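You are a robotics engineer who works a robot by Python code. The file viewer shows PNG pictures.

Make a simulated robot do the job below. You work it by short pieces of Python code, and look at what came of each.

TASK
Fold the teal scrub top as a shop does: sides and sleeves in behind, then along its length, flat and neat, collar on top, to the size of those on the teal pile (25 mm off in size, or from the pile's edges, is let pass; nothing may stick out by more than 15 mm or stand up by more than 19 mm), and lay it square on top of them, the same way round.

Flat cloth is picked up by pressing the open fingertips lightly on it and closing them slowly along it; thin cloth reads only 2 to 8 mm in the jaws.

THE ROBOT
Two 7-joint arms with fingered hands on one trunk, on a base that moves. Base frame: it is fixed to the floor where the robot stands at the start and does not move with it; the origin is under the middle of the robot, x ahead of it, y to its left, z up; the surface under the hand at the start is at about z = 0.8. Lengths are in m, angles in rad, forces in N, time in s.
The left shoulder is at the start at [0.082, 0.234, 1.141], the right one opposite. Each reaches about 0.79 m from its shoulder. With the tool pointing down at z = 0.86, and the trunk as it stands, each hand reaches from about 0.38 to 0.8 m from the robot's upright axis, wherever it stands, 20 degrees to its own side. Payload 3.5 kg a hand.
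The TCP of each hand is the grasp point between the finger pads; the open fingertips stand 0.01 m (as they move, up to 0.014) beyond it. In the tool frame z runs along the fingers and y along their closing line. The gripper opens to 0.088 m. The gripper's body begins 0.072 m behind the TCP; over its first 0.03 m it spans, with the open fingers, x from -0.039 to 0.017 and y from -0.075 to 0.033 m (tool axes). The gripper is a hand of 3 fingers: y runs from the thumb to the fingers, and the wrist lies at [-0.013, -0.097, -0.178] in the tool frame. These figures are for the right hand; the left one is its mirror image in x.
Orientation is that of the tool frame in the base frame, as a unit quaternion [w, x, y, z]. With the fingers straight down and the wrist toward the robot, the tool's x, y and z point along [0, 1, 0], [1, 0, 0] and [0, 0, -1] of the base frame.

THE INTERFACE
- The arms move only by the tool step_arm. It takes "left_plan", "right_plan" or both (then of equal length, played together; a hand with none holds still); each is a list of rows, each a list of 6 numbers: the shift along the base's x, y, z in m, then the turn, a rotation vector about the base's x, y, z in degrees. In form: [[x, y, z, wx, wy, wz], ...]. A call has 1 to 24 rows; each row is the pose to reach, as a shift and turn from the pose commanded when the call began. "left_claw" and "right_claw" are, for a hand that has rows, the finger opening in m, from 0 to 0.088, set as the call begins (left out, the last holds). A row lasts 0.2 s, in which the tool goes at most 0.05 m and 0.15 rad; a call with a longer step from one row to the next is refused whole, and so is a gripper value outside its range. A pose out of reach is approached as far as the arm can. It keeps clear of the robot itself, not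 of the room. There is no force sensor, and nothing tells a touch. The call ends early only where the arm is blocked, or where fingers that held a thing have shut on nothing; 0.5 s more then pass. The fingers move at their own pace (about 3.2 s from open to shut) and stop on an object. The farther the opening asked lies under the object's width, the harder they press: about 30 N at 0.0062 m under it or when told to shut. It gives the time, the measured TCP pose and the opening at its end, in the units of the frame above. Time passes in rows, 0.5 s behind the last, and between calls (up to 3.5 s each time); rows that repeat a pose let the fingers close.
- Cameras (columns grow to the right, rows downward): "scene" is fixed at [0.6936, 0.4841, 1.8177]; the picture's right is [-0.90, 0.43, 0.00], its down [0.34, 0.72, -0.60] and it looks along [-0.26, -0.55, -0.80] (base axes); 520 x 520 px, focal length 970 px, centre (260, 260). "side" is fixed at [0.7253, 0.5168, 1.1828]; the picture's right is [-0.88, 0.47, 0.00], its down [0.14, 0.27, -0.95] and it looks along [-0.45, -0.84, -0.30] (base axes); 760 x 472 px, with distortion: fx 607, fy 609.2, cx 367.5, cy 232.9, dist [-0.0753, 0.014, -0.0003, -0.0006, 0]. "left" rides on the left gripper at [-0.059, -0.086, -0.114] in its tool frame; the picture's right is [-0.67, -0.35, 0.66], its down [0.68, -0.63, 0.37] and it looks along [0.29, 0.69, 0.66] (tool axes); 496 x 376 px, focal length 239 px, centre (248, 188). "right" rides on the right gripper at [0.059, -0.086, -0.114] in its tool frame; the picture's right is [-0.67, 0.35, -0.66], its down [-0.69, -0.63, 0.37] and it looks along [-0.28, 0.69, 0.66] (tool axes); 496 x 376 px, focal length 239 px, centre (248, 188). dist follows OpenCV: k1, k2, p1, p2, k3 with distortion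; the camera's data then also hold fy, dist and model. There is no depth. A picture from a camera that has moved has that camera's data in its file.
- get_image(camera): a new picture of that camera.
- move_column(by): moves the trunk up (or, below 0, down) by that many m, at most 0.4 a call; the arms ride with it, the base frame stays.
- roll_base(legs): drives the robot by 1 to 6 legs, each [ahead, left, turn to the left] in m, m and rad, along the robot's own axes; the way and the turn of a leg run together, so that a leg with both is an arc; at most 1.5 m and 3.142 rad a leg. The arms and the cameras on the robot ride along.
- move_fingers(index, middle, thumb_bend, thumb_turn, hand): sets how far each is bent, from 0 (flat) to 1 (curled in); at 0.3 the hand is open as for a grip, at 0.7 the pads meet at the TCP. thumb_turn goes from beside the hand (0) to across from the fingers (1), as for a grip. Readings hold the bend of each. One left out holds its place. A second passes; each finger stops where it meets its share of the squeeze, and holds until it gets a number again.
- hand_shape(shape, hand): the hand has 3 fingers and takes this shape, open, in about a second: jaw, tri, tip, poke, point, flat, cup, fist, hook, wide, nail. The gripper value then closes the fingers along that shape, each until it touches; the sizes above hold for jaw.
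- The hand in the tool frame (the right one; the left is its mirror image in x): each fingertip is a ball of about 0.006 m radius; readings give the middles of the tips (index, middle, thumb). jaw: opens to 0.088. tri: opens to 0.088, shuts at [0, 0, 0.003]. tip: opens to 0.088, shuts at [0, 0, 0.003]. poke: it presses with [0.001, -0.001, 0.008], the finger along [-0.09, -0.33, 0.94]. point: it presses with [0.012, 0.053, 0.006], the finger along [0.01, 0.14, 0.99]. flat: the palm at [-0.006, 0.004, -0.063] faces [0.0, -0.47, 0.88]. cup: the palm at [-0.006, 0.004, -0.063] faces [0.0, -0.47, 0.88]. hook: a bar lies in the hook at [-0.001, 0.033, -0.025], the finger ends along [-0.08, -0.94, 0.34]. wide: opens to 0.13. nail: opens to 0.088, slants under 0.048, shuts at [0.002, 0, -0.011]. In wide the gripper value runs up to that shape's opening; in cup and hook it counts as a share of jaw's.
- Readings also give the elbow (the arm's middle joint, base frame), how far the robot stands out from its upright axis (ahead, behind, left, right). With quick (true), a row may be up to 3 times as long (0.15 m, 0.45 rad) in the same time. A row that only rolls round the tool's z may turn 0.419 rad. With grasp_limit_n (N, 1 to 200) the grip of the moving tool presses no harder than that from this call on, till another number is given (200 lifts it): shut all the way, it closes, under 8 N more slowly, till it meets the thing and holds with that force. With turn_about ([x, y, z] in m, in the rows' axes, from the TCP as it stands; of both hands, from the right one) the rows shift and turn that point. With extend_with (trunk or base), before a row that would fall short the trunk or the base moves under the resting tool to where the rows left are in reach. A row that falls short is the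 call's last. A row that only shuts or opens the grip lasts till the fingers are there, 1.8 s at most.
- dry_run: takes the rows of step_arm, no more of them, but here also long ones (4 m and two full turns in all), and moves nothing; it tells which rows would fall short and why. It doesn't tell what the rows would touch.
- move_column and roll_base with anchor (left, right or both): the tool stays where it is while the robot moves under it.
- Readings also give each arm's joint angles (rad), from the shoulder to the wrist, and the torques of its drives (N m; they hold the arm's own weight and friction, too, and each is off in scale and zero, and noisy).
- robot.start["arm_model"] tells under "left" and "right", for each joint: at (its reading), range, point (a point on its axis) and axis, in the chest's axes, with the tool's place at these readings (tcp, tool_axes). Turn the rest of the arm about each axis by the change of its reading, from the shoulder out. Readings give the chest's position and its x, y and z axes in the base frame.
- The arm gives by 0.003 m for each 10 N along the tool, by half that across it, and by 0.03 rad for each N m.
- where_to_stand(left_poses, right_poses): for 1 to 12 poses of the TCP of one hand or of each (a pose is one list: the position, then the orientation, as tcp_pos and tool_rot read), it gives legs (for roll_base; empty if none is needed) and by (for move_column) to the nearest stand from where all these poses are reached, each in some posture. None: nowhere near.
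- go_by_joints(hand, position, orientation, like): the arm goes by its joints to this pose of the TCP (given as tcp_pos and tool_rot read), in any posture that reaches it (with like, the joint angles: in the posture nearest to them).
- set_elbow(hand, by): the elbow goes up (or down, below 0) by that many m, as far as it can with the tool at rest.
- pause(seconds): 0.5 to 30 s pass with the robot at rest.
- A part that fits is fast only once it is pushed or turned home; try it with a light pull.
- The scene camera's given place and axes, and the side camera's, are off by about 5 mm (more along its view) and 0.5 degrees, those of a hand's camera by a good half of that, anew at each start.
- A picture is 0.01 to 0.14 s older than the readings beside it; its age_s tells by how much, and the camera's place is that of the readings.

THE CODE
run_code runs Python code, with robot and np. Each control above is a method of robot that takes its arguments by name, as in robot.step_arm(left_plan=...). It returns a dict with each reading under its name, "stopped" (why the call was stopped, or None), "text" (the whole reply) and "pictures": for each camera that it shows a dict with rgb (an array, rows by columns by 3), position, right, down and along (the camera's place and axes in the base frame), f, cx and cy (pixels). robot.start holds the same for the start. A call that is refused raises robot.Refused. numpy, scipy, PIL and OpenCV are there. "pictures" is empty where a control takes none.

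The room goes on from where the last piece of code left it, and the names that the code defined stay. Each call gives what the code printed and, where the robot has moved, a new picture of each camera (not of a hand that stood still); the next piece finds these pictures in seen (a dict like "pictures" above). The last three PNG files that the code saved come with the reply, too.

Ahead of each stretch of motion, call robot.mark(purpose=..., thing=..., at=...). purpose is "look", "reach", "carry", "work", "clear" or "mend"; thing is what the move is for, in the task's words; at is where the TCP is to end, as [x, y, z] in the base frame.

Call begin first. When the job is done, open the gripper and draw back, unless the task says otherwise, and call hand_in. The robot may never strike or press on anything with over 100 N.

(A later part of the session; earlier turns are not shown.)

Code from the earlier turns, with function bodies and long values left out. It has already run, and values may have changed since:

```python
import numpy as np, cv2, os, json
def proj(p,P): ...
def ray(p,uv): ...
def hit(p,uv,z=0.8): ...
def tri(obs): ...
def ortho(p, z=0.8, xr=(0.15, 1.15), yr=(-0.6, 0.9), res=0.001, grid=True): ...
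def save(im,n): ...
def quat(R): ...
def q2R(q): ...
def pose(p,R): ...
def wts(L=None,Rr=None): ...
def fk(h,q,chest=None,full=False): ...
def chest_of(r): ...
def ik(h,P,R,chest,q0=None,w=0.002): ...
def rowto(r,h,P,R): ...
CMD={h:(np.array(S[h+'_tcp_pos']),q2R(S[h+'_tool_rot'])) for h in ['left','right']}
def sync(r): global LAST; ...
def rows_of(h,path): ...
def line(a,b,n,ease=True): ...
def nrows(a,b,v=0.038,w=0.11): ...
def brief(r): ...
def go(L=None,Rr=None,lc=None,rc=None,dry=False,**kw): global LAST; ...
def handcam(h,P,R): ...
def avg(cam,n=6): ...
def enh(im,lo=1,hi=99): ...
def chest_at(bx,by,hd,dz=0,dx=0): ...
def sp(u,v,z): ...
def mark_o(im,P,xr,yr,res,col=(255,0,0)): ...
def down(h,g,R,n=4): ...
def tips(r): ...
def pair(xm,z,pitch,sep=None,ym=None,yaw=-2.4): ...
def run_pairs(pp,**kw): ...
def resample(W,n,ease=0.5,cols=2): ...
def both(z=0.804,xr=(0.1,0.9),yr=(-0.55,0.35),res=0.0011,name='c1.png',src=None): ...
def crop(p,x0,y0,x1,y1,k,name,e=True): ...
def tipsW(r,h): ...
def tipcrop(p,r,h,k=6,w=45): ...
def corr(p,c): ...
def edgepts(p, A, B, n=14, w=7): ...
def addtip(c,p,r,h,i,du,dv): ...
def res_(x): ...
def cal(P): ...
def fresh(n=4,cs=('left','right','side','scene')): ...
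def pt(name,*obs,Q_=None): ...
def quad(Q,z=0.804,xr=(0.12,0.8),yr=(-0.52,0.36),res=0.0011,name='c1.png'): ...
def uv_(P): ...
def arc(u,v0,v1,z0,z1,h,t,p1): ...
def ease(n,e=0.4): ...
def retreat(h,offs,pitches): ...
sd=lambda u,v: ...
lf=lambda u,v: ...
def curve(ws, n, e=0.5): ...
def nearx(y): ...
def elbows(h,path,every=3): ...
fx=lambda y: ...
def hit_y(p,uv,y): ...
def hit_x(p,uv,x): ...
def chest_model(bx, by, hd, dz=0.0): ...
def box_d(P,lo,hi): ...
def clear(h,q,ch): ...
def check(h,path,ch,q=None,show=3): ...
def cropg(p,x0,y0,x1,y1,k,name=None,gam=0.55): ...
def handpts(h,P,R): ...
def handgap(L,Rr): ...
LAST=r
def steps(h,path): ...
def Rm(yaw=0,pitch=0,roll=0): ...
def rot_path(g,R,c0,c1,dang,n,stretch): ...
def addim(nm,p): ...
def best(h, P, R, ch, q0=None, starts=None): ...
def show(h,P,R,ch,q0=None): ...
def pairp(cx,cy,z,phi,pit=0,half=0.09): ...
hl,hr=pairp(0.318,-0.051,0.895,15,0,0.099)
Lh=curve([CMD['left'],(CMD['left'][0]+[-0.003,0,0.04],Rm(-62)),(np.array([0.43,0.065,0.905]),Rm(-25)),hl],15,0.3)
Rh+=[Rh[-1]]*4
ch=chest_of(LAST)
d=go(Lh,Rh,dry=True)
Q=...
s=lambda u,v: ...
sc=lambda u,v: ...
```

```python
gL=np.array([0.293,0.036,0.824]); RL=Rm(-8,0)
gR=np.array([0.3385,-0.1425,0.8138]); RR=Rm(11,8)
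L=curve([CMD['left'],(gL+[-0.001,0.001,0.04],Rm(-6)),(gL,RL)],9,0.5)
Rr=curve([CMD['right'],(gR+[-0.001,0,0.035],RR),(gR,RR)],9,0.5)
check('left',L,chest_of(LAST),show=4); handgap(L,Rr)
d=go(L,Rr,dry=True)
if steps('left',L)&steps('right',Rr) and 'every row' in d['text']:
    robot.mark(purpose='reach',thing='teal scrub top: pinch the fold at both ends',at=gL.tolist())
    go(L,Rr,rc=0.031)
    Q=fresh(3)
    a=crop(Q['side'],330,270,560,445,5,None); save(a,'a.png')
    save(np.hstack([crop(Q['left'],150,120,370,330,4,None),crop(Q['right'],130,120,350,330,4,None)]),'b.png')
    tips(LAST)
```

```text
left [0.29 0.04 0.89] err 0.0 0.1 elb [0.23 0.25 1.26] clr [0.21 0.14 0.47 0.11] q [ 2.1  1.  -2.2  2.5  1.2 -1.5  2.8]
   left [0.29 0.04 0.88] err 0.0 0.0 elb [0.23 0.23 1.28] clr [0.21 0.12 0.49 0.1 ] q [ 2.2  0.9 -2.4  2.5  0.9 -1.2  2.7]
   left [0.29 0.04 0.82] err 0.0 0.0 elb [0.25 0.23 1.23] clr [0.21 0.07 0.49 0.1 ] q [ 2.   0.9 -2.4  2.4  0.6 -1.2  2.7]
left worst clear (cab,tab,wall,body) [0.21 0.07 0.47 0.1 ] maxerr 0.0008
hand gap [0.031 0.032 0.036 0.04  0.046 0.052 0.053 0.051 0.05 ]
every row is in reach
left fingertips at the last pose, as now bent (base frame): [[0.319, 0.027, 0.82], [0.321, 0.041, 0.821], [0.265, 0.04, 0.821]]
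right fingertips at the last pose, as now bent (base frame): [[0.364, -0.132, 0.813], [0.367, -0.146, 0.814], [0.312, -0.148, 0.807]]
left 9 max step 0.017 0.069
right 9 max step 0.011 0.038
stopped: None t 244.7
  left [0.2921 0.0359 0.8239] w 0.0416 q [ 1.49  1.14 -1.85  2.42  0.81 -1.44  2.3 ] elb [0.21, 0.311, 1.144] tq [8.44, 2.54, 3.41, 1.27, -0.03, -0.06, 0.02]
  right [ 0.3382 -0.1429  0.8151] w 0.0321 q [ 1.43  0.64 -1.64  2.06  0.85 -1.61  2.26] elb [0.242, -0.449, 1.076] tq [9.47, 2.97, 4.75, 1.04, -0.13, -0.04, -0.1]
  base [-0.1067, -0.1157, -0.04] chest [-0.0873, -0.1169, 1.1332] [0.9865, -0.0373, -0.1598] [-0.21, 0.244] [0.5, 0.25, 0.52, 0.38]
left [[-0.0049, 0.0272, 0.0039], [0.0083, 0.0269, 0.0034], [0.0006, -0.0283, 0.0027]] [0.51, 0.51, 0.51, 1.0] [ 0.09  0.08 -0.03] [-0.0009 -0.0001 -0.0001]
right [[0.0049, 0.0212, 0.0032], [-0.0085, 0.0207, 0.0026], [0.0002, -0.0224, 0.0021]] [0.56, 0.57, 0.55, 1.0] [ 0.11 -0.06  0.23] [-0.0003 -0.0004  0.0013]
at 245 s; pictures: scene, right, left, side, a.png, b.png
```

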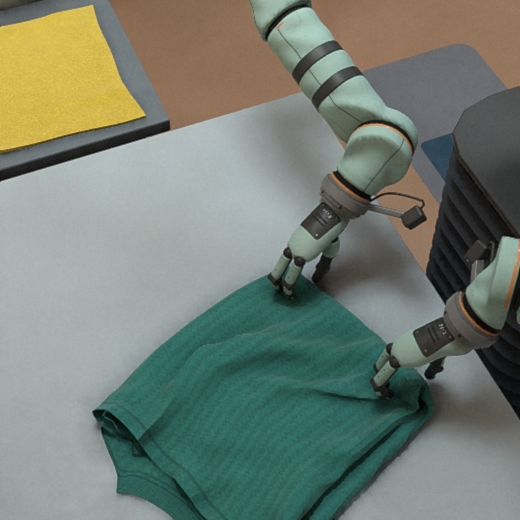

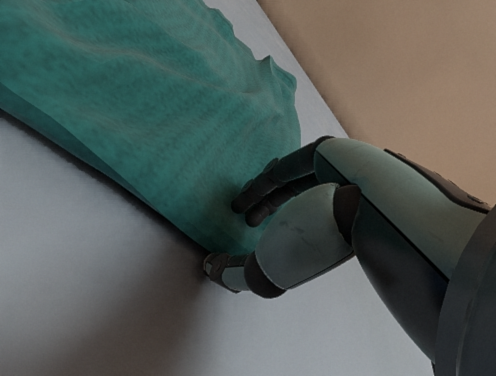

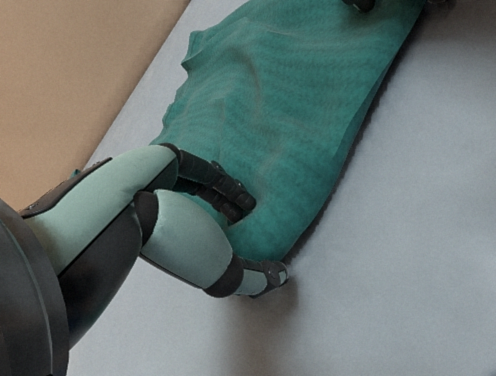

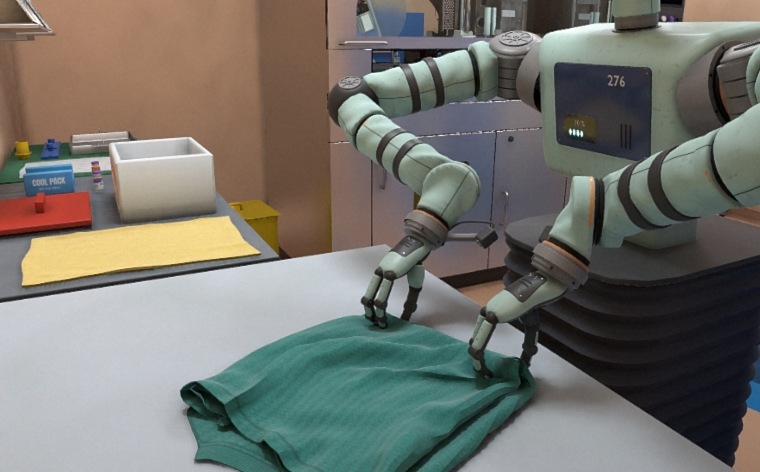

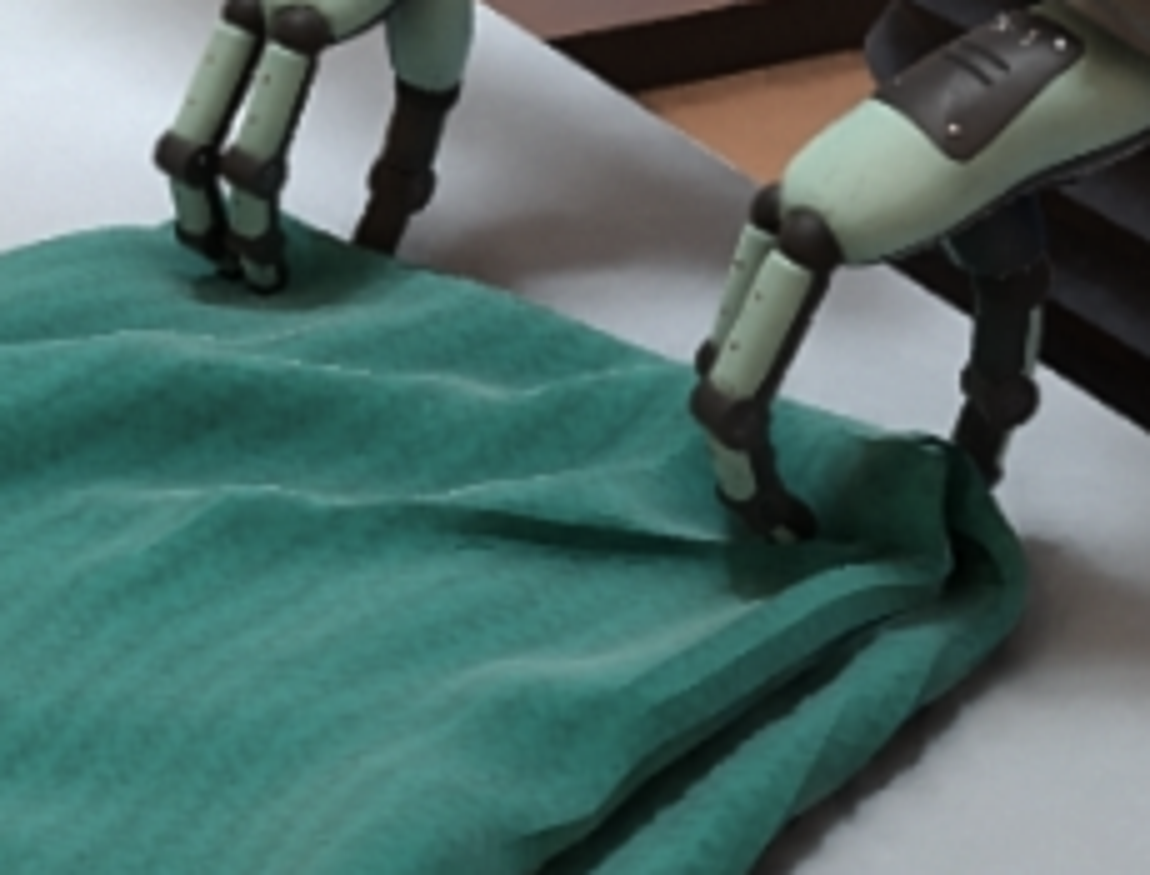

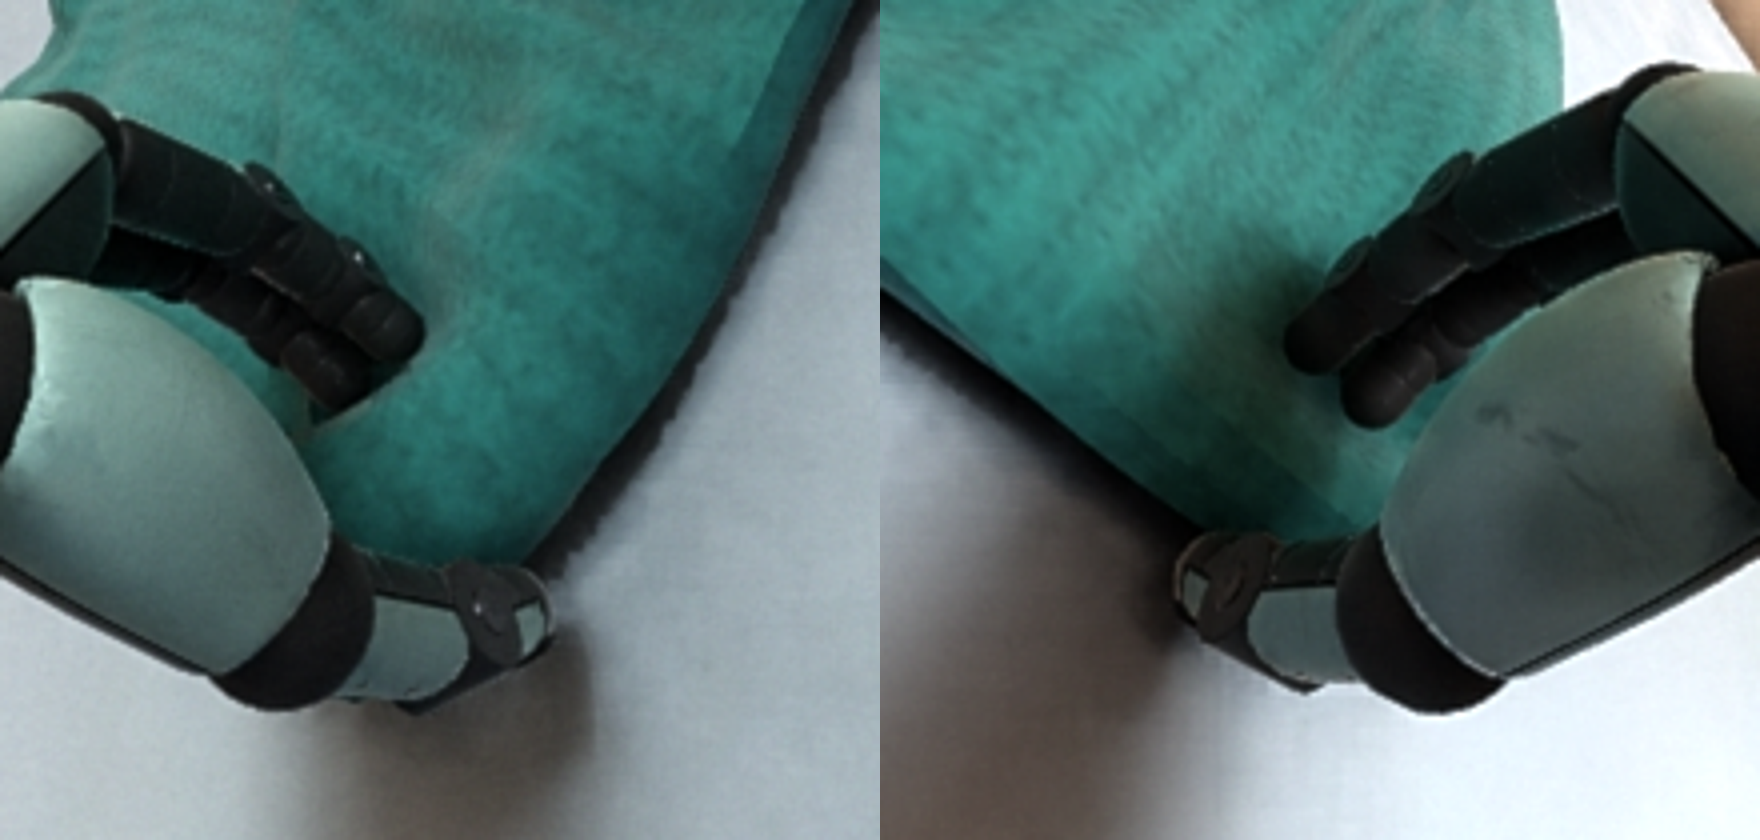

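```python
robot.mark(purpose='work',thing='teal scrub top: pinch the fold',at=gL.tolist())
L=line((gL,RL),(gL+[0,0,-0.004],RL),4)+[(gL+[0,0,-0.004],RL)]*5
Rr=[(gR,RR)]*9
go(L,Rr,lc=0.0,rc=0.0)
Q=fresh(3)
save(crop(Q['side'],330,270,560,445,5,None),'a.png')
save(np.hstack([crop(Q['left'],150,120,370,330,4,None),crop(Q['right'],130,120,350,330,4,None)]),'b.png')
tips(LAST)
```

```text
stopped: None t 248.7
  left [0.2926 0.0354 0.821 ] w 0.0 q [ 1.48  1.14 -1.85  2.41  0.8  -1.44  2.3 ] elb [0.211, 0.311, 1.142] tq [6.91, 2.32, 2.12, 1.37, 0.38, 0.13, -0.02]
  right [ 0.3384 -0.1429  0.8162] w 0.0 q [ 1.43  0.64 -1.64  2.06  0.85 -1.61  2.26] elb [0.242, -0.449, 1.077] tq [8.31, 2.29, 3.48, 1.65, 0.56, 0.41, -0.1]
  base [-0.1067, -0.1157, -0.04] chest [-0.0878, -0.1171, 1.1331] [0.9865, -0.0372, -0.1593] [-0.21, 0.244] [0.48, 0.25, 0.51, 0.38]
left [[-0.0046, 0.001, 0.0039], [0.0084, 0.004, 0.0036], [0.0008, -0.0129, 0.0032]] [0.7, 0.7, 0.66, 1.0] [0.09 0.08 0.13] [-0.0004 -0.0006  0.001 ]
right [[0.0048, 0.0025, 0.0027], [-0.0062, 0.0048, 0.002], [0.0007, -0.0086, 0.0029]] [0.7, 0.71, 0.68, 1.0] [ 0.29 -0.04  0.08] [-0.0001 -0.0004  0.0024]
at 249 s; pictures: scene, right, left, side, a.png, b.png
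```

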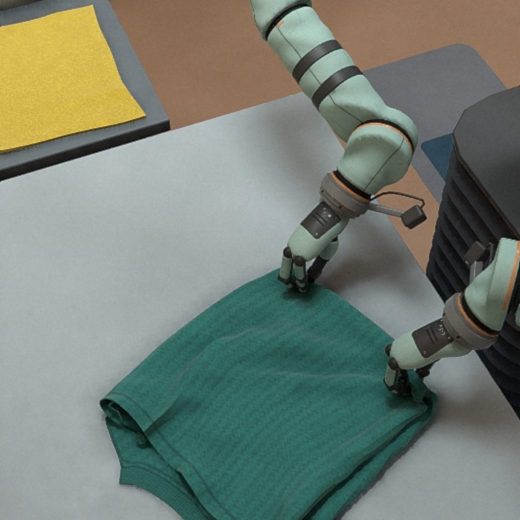

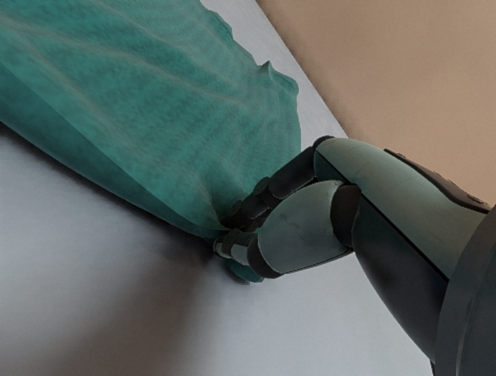

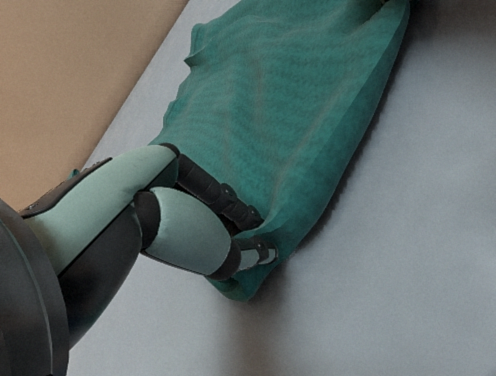

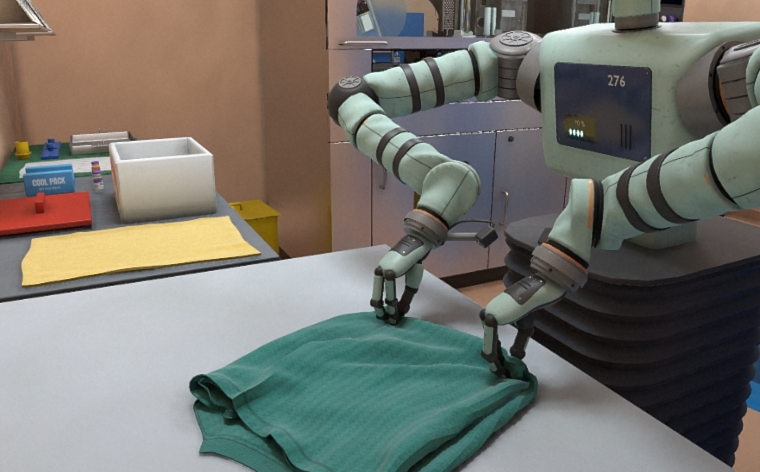

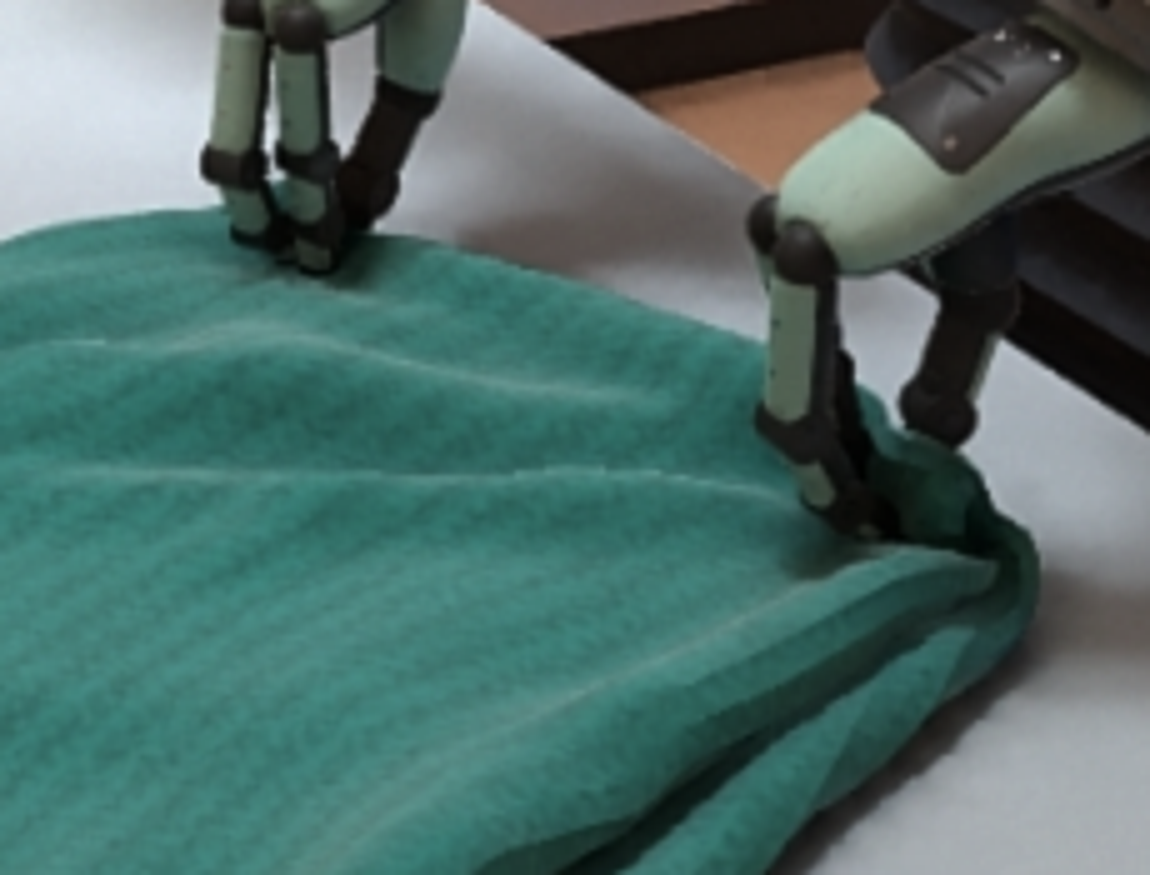

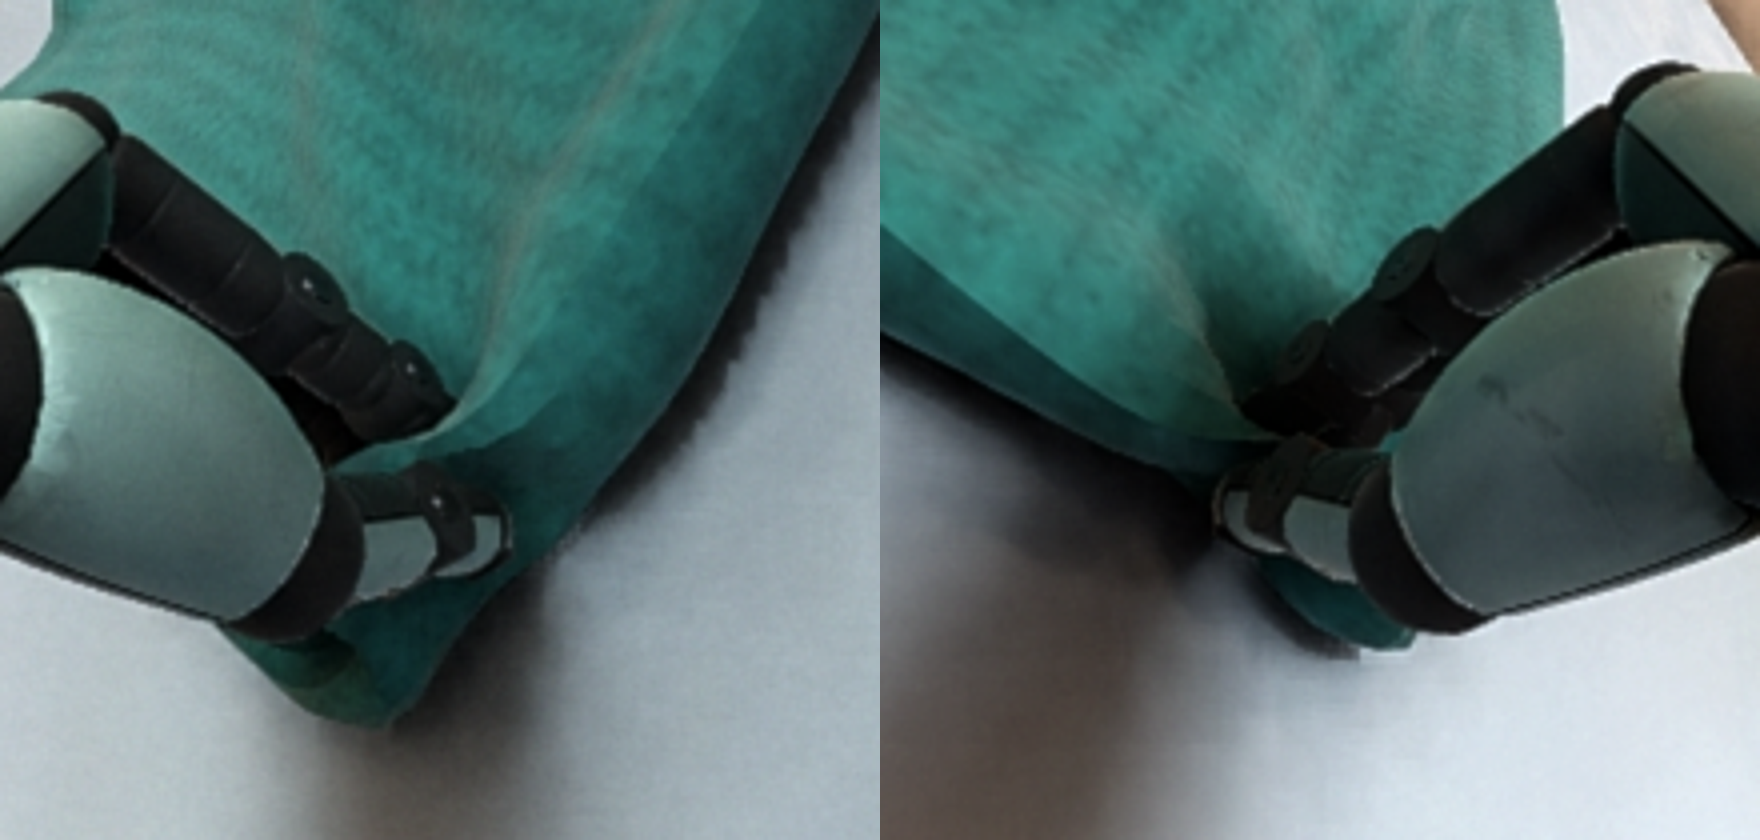

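```python
tl,tr=pairp(0.345,-0.052,0.94,13,0,0.096)
L=curve([CMD['left'],(CMD['left'][0]+[0.003,0.001,0.03],Rm(-4)),(tl[0],Rm(9))],9,0.5)
Rr=curve([CMD['right'],(CMD['right'][0]+[0.003,-0.001,0.035],Rm(12,6)),(tr[0],Rm(14))],9,0.5)
check('left',L,chest_of(LAST),show=4); handgap(L,Rr)
d=go(L,Rr,dry=True)
if steps('left',L)&steps('right',Rr) and 'every row' in d['text']:
    robot.mark(purpose='work',thing='teal scrub top: lift it by the fold to turn it front up',at=tl[0].tolist())
    go(L,Rr)
    Q=fresh(3)
    save(crop(Q['side'],180,190,560,472,4,None),'a.png')
    tips(LAST)
```

```text
left [0.29 0.04 0.83] err 0.0 0.0 elb [0.21 0.31 1.15] clr [0.15 0.08 0.41 0.14] q [ 1.5  1.1 -1.8  2.4  0.8 -1.4  2.3]
   left [0.3  0.04 0.89] err 0.0 0.0 elb [0.21 0.31 1.19] clr [0.17 0.14 0.41 0.13] q [ 1.7  1.2 -1.8  2.5  1.1 -1.6  2.4]
   left [0.32 0.04 0.94] err 0.0 0.0 elb [0.2  0.3  1.23] clr [0.18 0.19 0.42 0.13] q [ 1.8  1.2 -1.7  2.4  1.4 -1.6  2.4]
left worst clear (cab,tab,wall,body) [0.15 0.08 0.41 0.13] maxerr 0.0
hand gap [0.048 0.046 0.044 0.041 0.039 0.036 0.034 0.033 0.032]
every row is in reach
left fingertips at the last pose, as now bent (base frame): [[0.325, 0.037, 0.937], [0.325, 0.051, 0.936], [0.31, 0.039, 0.937]]
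right fingertips at the last pose, as now bent (base frame): [[0.367, -0.14, 0.937], [0.372, -0.15, 0.938], [0.357, -0.147, 0.937]]
left 9 max step 0.017 0.042
right 9 max step 0.018 0.021
stopped: None t 251.0
  left [0.3229 0.0409 0.9398] w 0.0 q [ 1.84  1.23 -1.72  2.45  1.41 -1.64  2.45] elb [0.202, 0.304, 1.228] tq [8.85, 1.68, 4.37, -0.45, -0.17, -0.21, 0.04]
  right [ 0.3661 -0.1452  0.9405] w 0.0 q [ 1.72  0.79 -1.47  2.06  1.38 -1.5   1.94] elb [0.244, -0.462, 1.178] tq [11.51, 4.52, 6.89, -0.51, -0.42, -0.14, -0.09]
  base [-0.1067, -0.1157, -0.04] chest [-0.086, -0.1169, 1.1316] [0.986, -0.0373, -0.1623] [-0.21, 0.244] [0.52, 0.25, 0.51, 0.39]
left [[-0.0046, 0.001, 0.0039], [0.0096, 0.0033, 0.0054], [0.0008, -0.0129, 0.0032]] [0.7, 0.7, 0.66, 1.0] [ 0.    0.   -0.08] [-0.0005 -0.0006 -0.0002]
right [[0.0048, 0.0025, 0.0027], [-0.0062, 0.0048, 0.002], [0.001, -0.0096, 0.0022]] [0.7, 0.71, 0.68, 1.0] [-0.07 -0.09  0.13] [-0.0005  0.0003  0.0005]
at 257 s; pictures: scene, right, left, side, a.png
```

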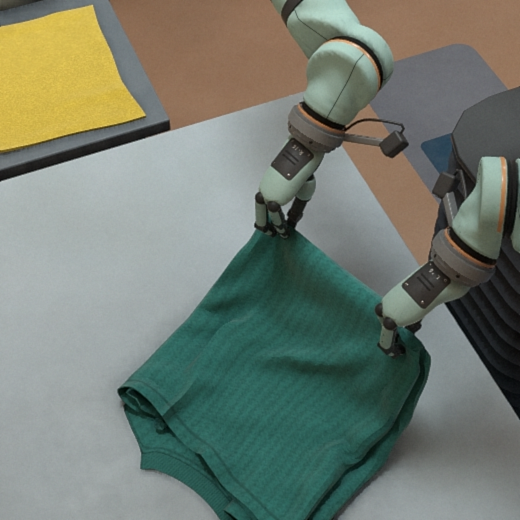

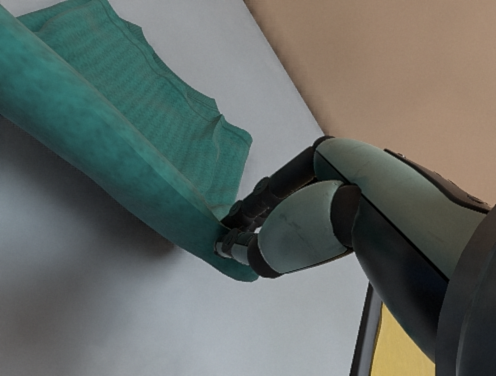

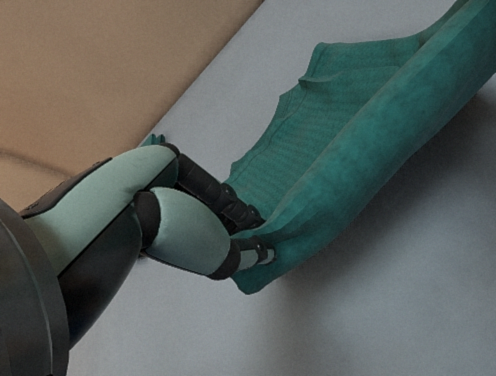

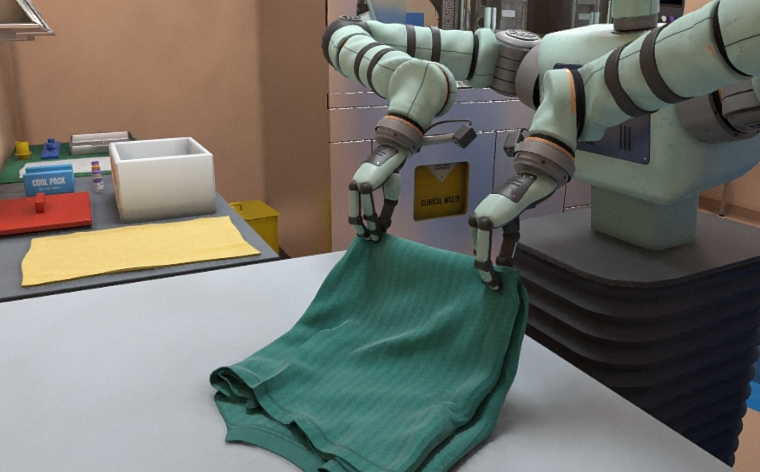

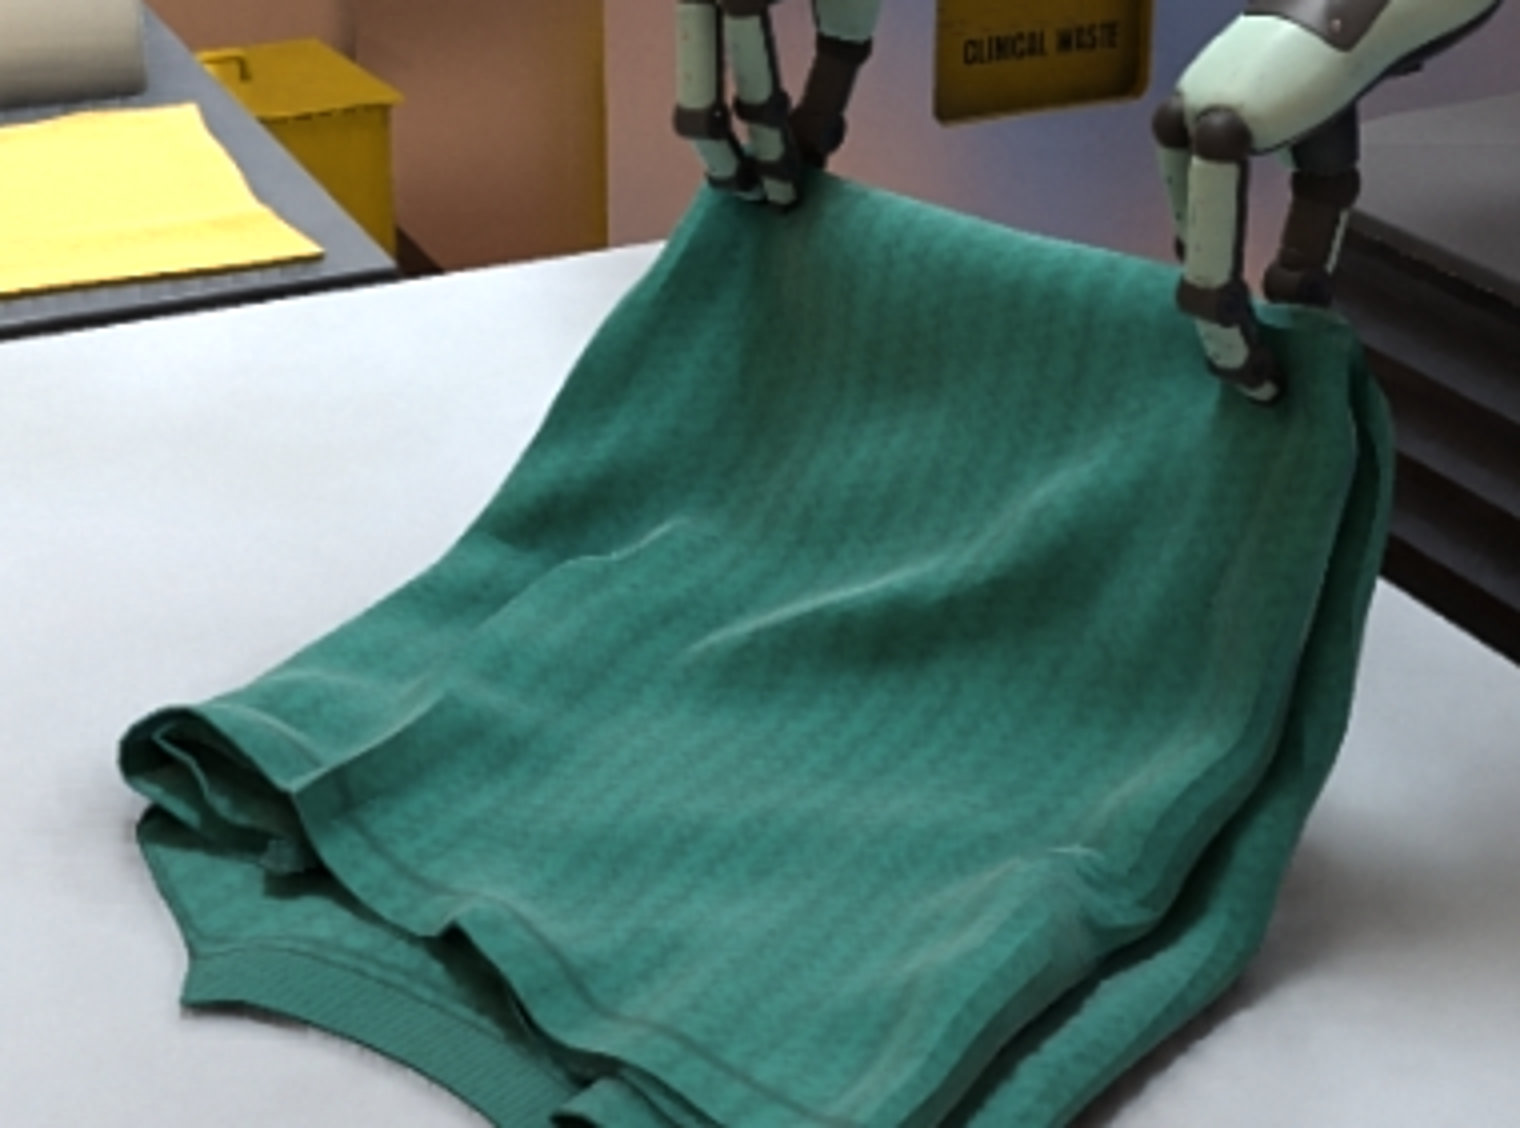

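```python
keys=[(0.35,-0.056,1.04,13,-2),(0.335,-0.07,1.14,14,-6),(0.295,-0.095,1.178,16,-10)]
def pp_(k,half=0.0965):
    a,b=pairp(*k,half); return (a[0],Rm(k[3]-4,k[4])),(b[0],Rm(k[3]+1,k[4]))
L=curve([CMD['left']]+[pp_(k)[0] for k in keys],16,0.6); Rr=curve([CMD['right']]+[pp_(k)[1] for k in keys],16,0.6)
check('left',L,chest_of(LAST),show=4); check('right',Rr,chest_of(LAST),show=4); handgap(L,Rr)
print(np.round([np.linalg.norm(a[0]-b[0]) for a,b in zip(L,Rr)],4))
d=go(L,Rr,dry=True)
if steps('left',L)&steps('right',Rr) and 'every row' in d['text']:
    robot.mark(purpose='work',thing='teal scrub top: lift it by the fold to turn it front up',at=L[-1][0].tolist())
    go(L,Rr)
    Q=fresh(3)
    save(crop(Q['side'],280,0,580,420,3,None),'a.png')
    tips(LAST)
```

```text
left [0.32 0.04 0.95] err 0.0 0.0 elb [0.2  0.31 1.23] clr [0.18 0.2  0.41 0.13] q [ 1.9  1.2 -1.7  2.4  1.4 -1.6  2.4]
   left [0.33 0.04 1.01] err 0.0 0.0 elb [0.18 0.31 1.26] clr [0.19 0.26 0.41 0.13] q [ 2.   1.3 -1.6  2.4  1.7 -1.6  2.3]
   left [0.32 0.03 1.1 ] err 0.0 0.0 elb [0.16 0.31 1.3 ] clr [0.2  0.32 0.41 0.13] q [ 2.2  1.3 -1.6  2.3  2.1 -1.7  2.1]
   left [0.3  0.01 1.16] err 0.0 0.0 elb [0.14 0.29 1.34] clr [0.21 0.32 0.43 0.12] q [ 2.4  1.3 -1.6  2.2  2.4 -1.9  2.2]
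   left [ 0.27 -0.    1.18] err 0.0 0.0 elb [0.13 0.28 1.36] clr [0.22 0.33 0.44 0.12] q [ 2.5  1.2 -1.6  2.1  2.5 -1.9  2.2]
left worst clear (cab,tab,wall,body) [0.18 0.2  0.41 0.12] maxerr 0.0
   right [ 0.37 -0.15  0.95] err 0.0 0.0 elb [ 0.24 -0.46  1.18] clr [0.54 0.2  0.89 0.1 ] q [ 1.7  0.8 -1.5  2.   1.4 -1.5  1.9]
   right [ 0.37 -0.15  1.01] err 0.0 0.0 elb [ 0.24 -0.46  1.22] clr [0.56 0.26 0.89 0.1 ] q [ 1.8  0.8 -1.4  2.   1.6 -1.5  1.8]
   right [ 0.37 -0.15  1.09] err 0.0 0.0 elb [ 0.22 -0.47  1.27] clr [0.59 0.32 0.9  0.1 ] q [ 2.   0.9 -1.3  1.9  1.9 -1.6  1.7]
   right [ 0.35 -0.17  1.16] err 0.0 0.0 elb [ 0.2  -0.47  1.3 ] clr [0.63 0.33 0.92 0.1 ] q [ 2.1  1.  -1.3  1.8  2.2 -1.7  1.6]
   right [ 0.32 -0.19  1.18] err 0.0 0.0 elb [ 0.18 -0.49  1.31] clr [0.64 0.33 0.93 0.1 ] q [ 2.2  1.  -1.3  1.9  2.3 -1.8  1.6]
right worst clear (cab,tab,wall,body) [0.54 0.2  0.89 0.1 ] maxerr 0.0
hand gap [0.032 0.032 0.032 0.032 0.032 0.032 0.032 0.032 0.032 0.031 0.031 0.031
 0.031 0.031 0.031 0.031]
[0.192  0.192  0.1921 0.1923 0.1925 0.1928 0.1929 0.1929 0.1928 0.1926
 0.1925 0.1924 0.1925 0.1926 0.1928 0.193 ]
every row is in reach
left fingertips at the last pose, as now bent (base frame): [[0.27, -0.007, 1.174], [0.269, 0.007, 1.172], [0.255, -0.005, 1.177]]
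right fingertips at the last pose, as now bent (base frame): [[0.321, -0.183, 1.175], [0.327, -0.192, 1.175], [0.312, -0.189, 1.177]]
left 16 max step 0.023 0.021
right 16 max step 0.022 0.022
stopped: None t 265.7
  left [ 0.268  -0.0024  1.1773] w 0.0 q [ 2.51  1.25 -1.56  2.16  2.53 -1.91  2.24] elb [0.132, 0.276, 1.357] tq [7.74, 0.12, 3.87, -4.34, -0.03, -0.18, 0.02]
  right [ 0.3217 -0.1882  1.178 ] w 0.0 q [ 2.2   1.03 -1.28  1.88  2.33 -1.78  1.6 ] elb [0.176, -0.488, 1.316] tq [9.79, 2.43, 5.8, -2.97, -0.3, -0.11, -0.09]
  base [-0.1067, -0.1157, -0.04] chest [-0.0865, -0.1173, 1.1316] [0.9861, -0.0372, -0.1619] [-0.21, 0.244] [0.48, 0.25, 0.47, 0.42]
left [[-0.0046, 0.001, 0.0039], [0.0089, 0.0044, 0.0046], [0.0012, -0.0133, 0.0025]] [0.71, 0.7, 0.66, 1.0] [-0.01  0.03 -0.02] [-0.0004 -0.0002 -0.0007]
right [[0.0048, 0.0025, 0.0027], [-0.0062, 0.0048, 0.002], [0.001, -0.0096, 0.0022]] [0.7, 0.71, 0.68, 1.0] [-0.13 -0.17 -0.08] [ 0.0001 -0.0004  0.    ]
at 267 s; pictures: scene, right, left, side, a.png
```

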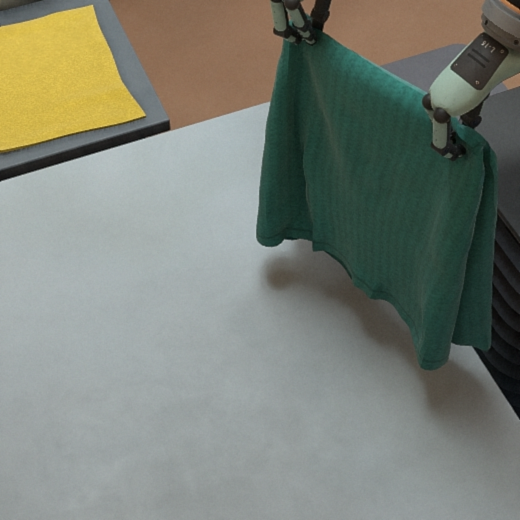

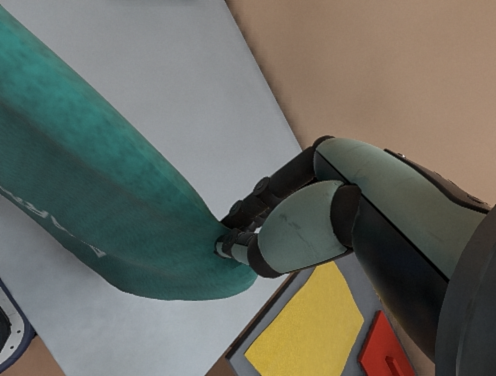

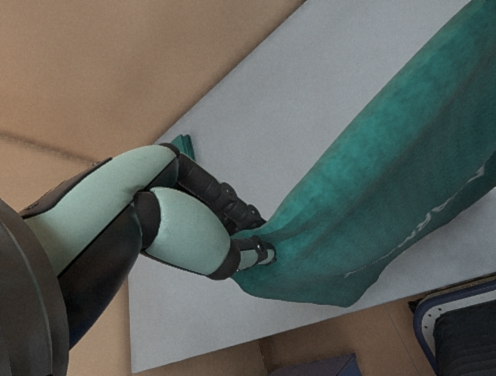

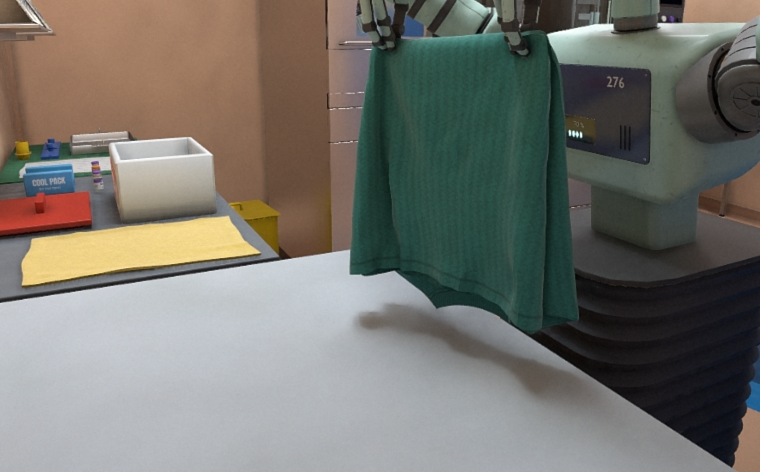

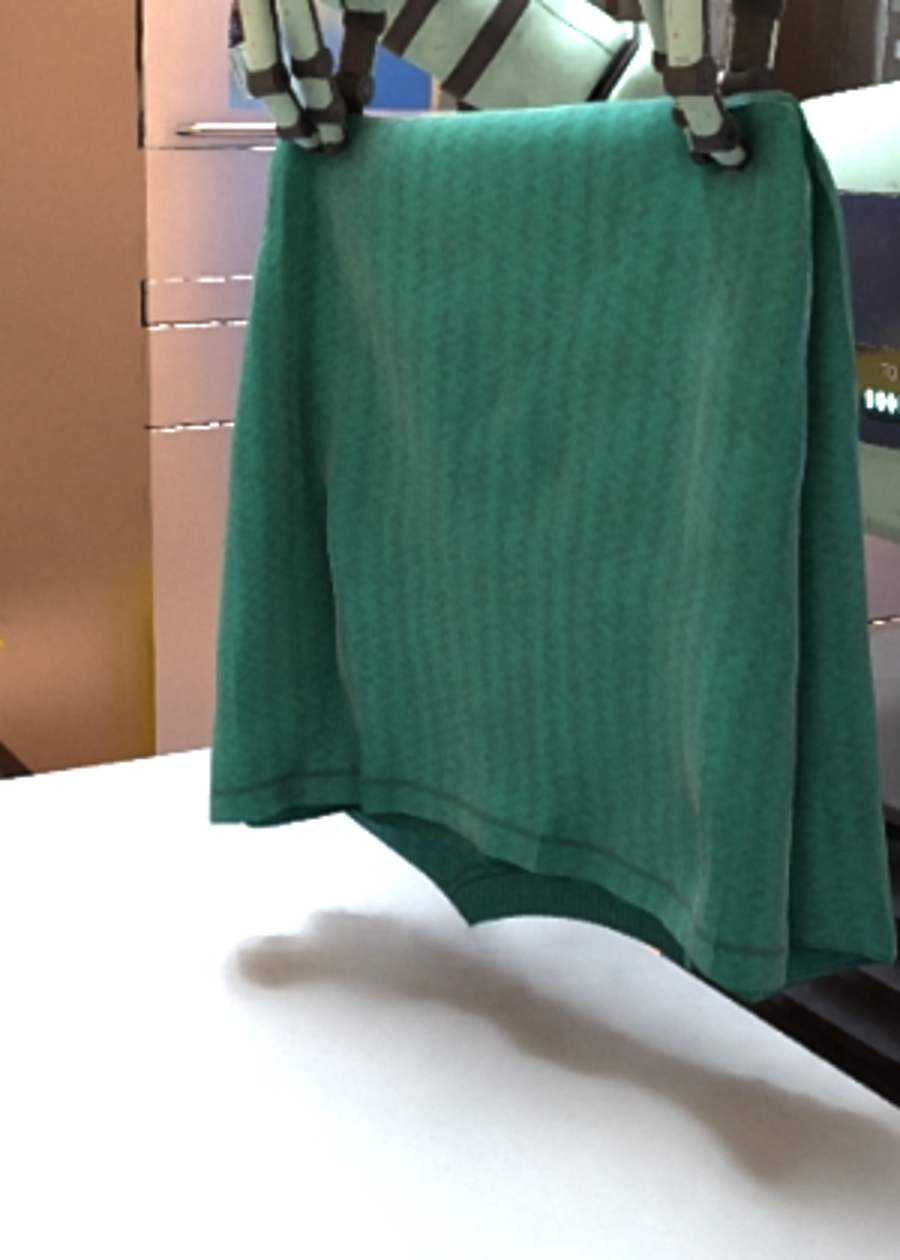

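```python
s=lambda u,v:('side',(280+u/3-0.5,v/3-0.5))
pt('hem right corner',s(215,822),('scene',(266,246)))
pt('hem left corner',s(757,1000),('scene',(433,370)))
pt('shoulder left',s(893,960),('scene',(490,349)))
pt('hem mid',s(537,868),('scene',(371,298)))
a=cropg(Q['left'],250,230,496,376,4,gam=0.5); b=cropg(Q['right'],0,230,246,376,4,gam=0.5)
save(np.vstack([a,b]),'a.png')
save(crop(Q['scene'],230,130,520,420,4,None),'b.png')
im=np.hstack([ortho({**Q[c],'rgb':(255*(Q[c]['rgb']/255.)**0.5).astype(np.uint8)},0.15,(-0.3,0.4),(-0.6,0.6),0.0015) for c in ('left','right')]); save(im,'c.png')
print(hit_y(Q['side'],(280+470/3,925/3),-0.17))
```

```text
hem right corner [ 0.3772 -0.1766  0.8781] [0.006 0.006]
hem left corner [0.2744 0.0581 0.8692] [0.0009 0.0009]
shoulder left [0.203  0.0608 0.8698] [0.0011 0.0011]
hem mid [ 0.2986 -0.0474  0.8881] [0.0007 0.0007]
[ 0.24518171 -0.17        0.79979722]
at 267 s; pictures: a.png, b.png, c.png
```

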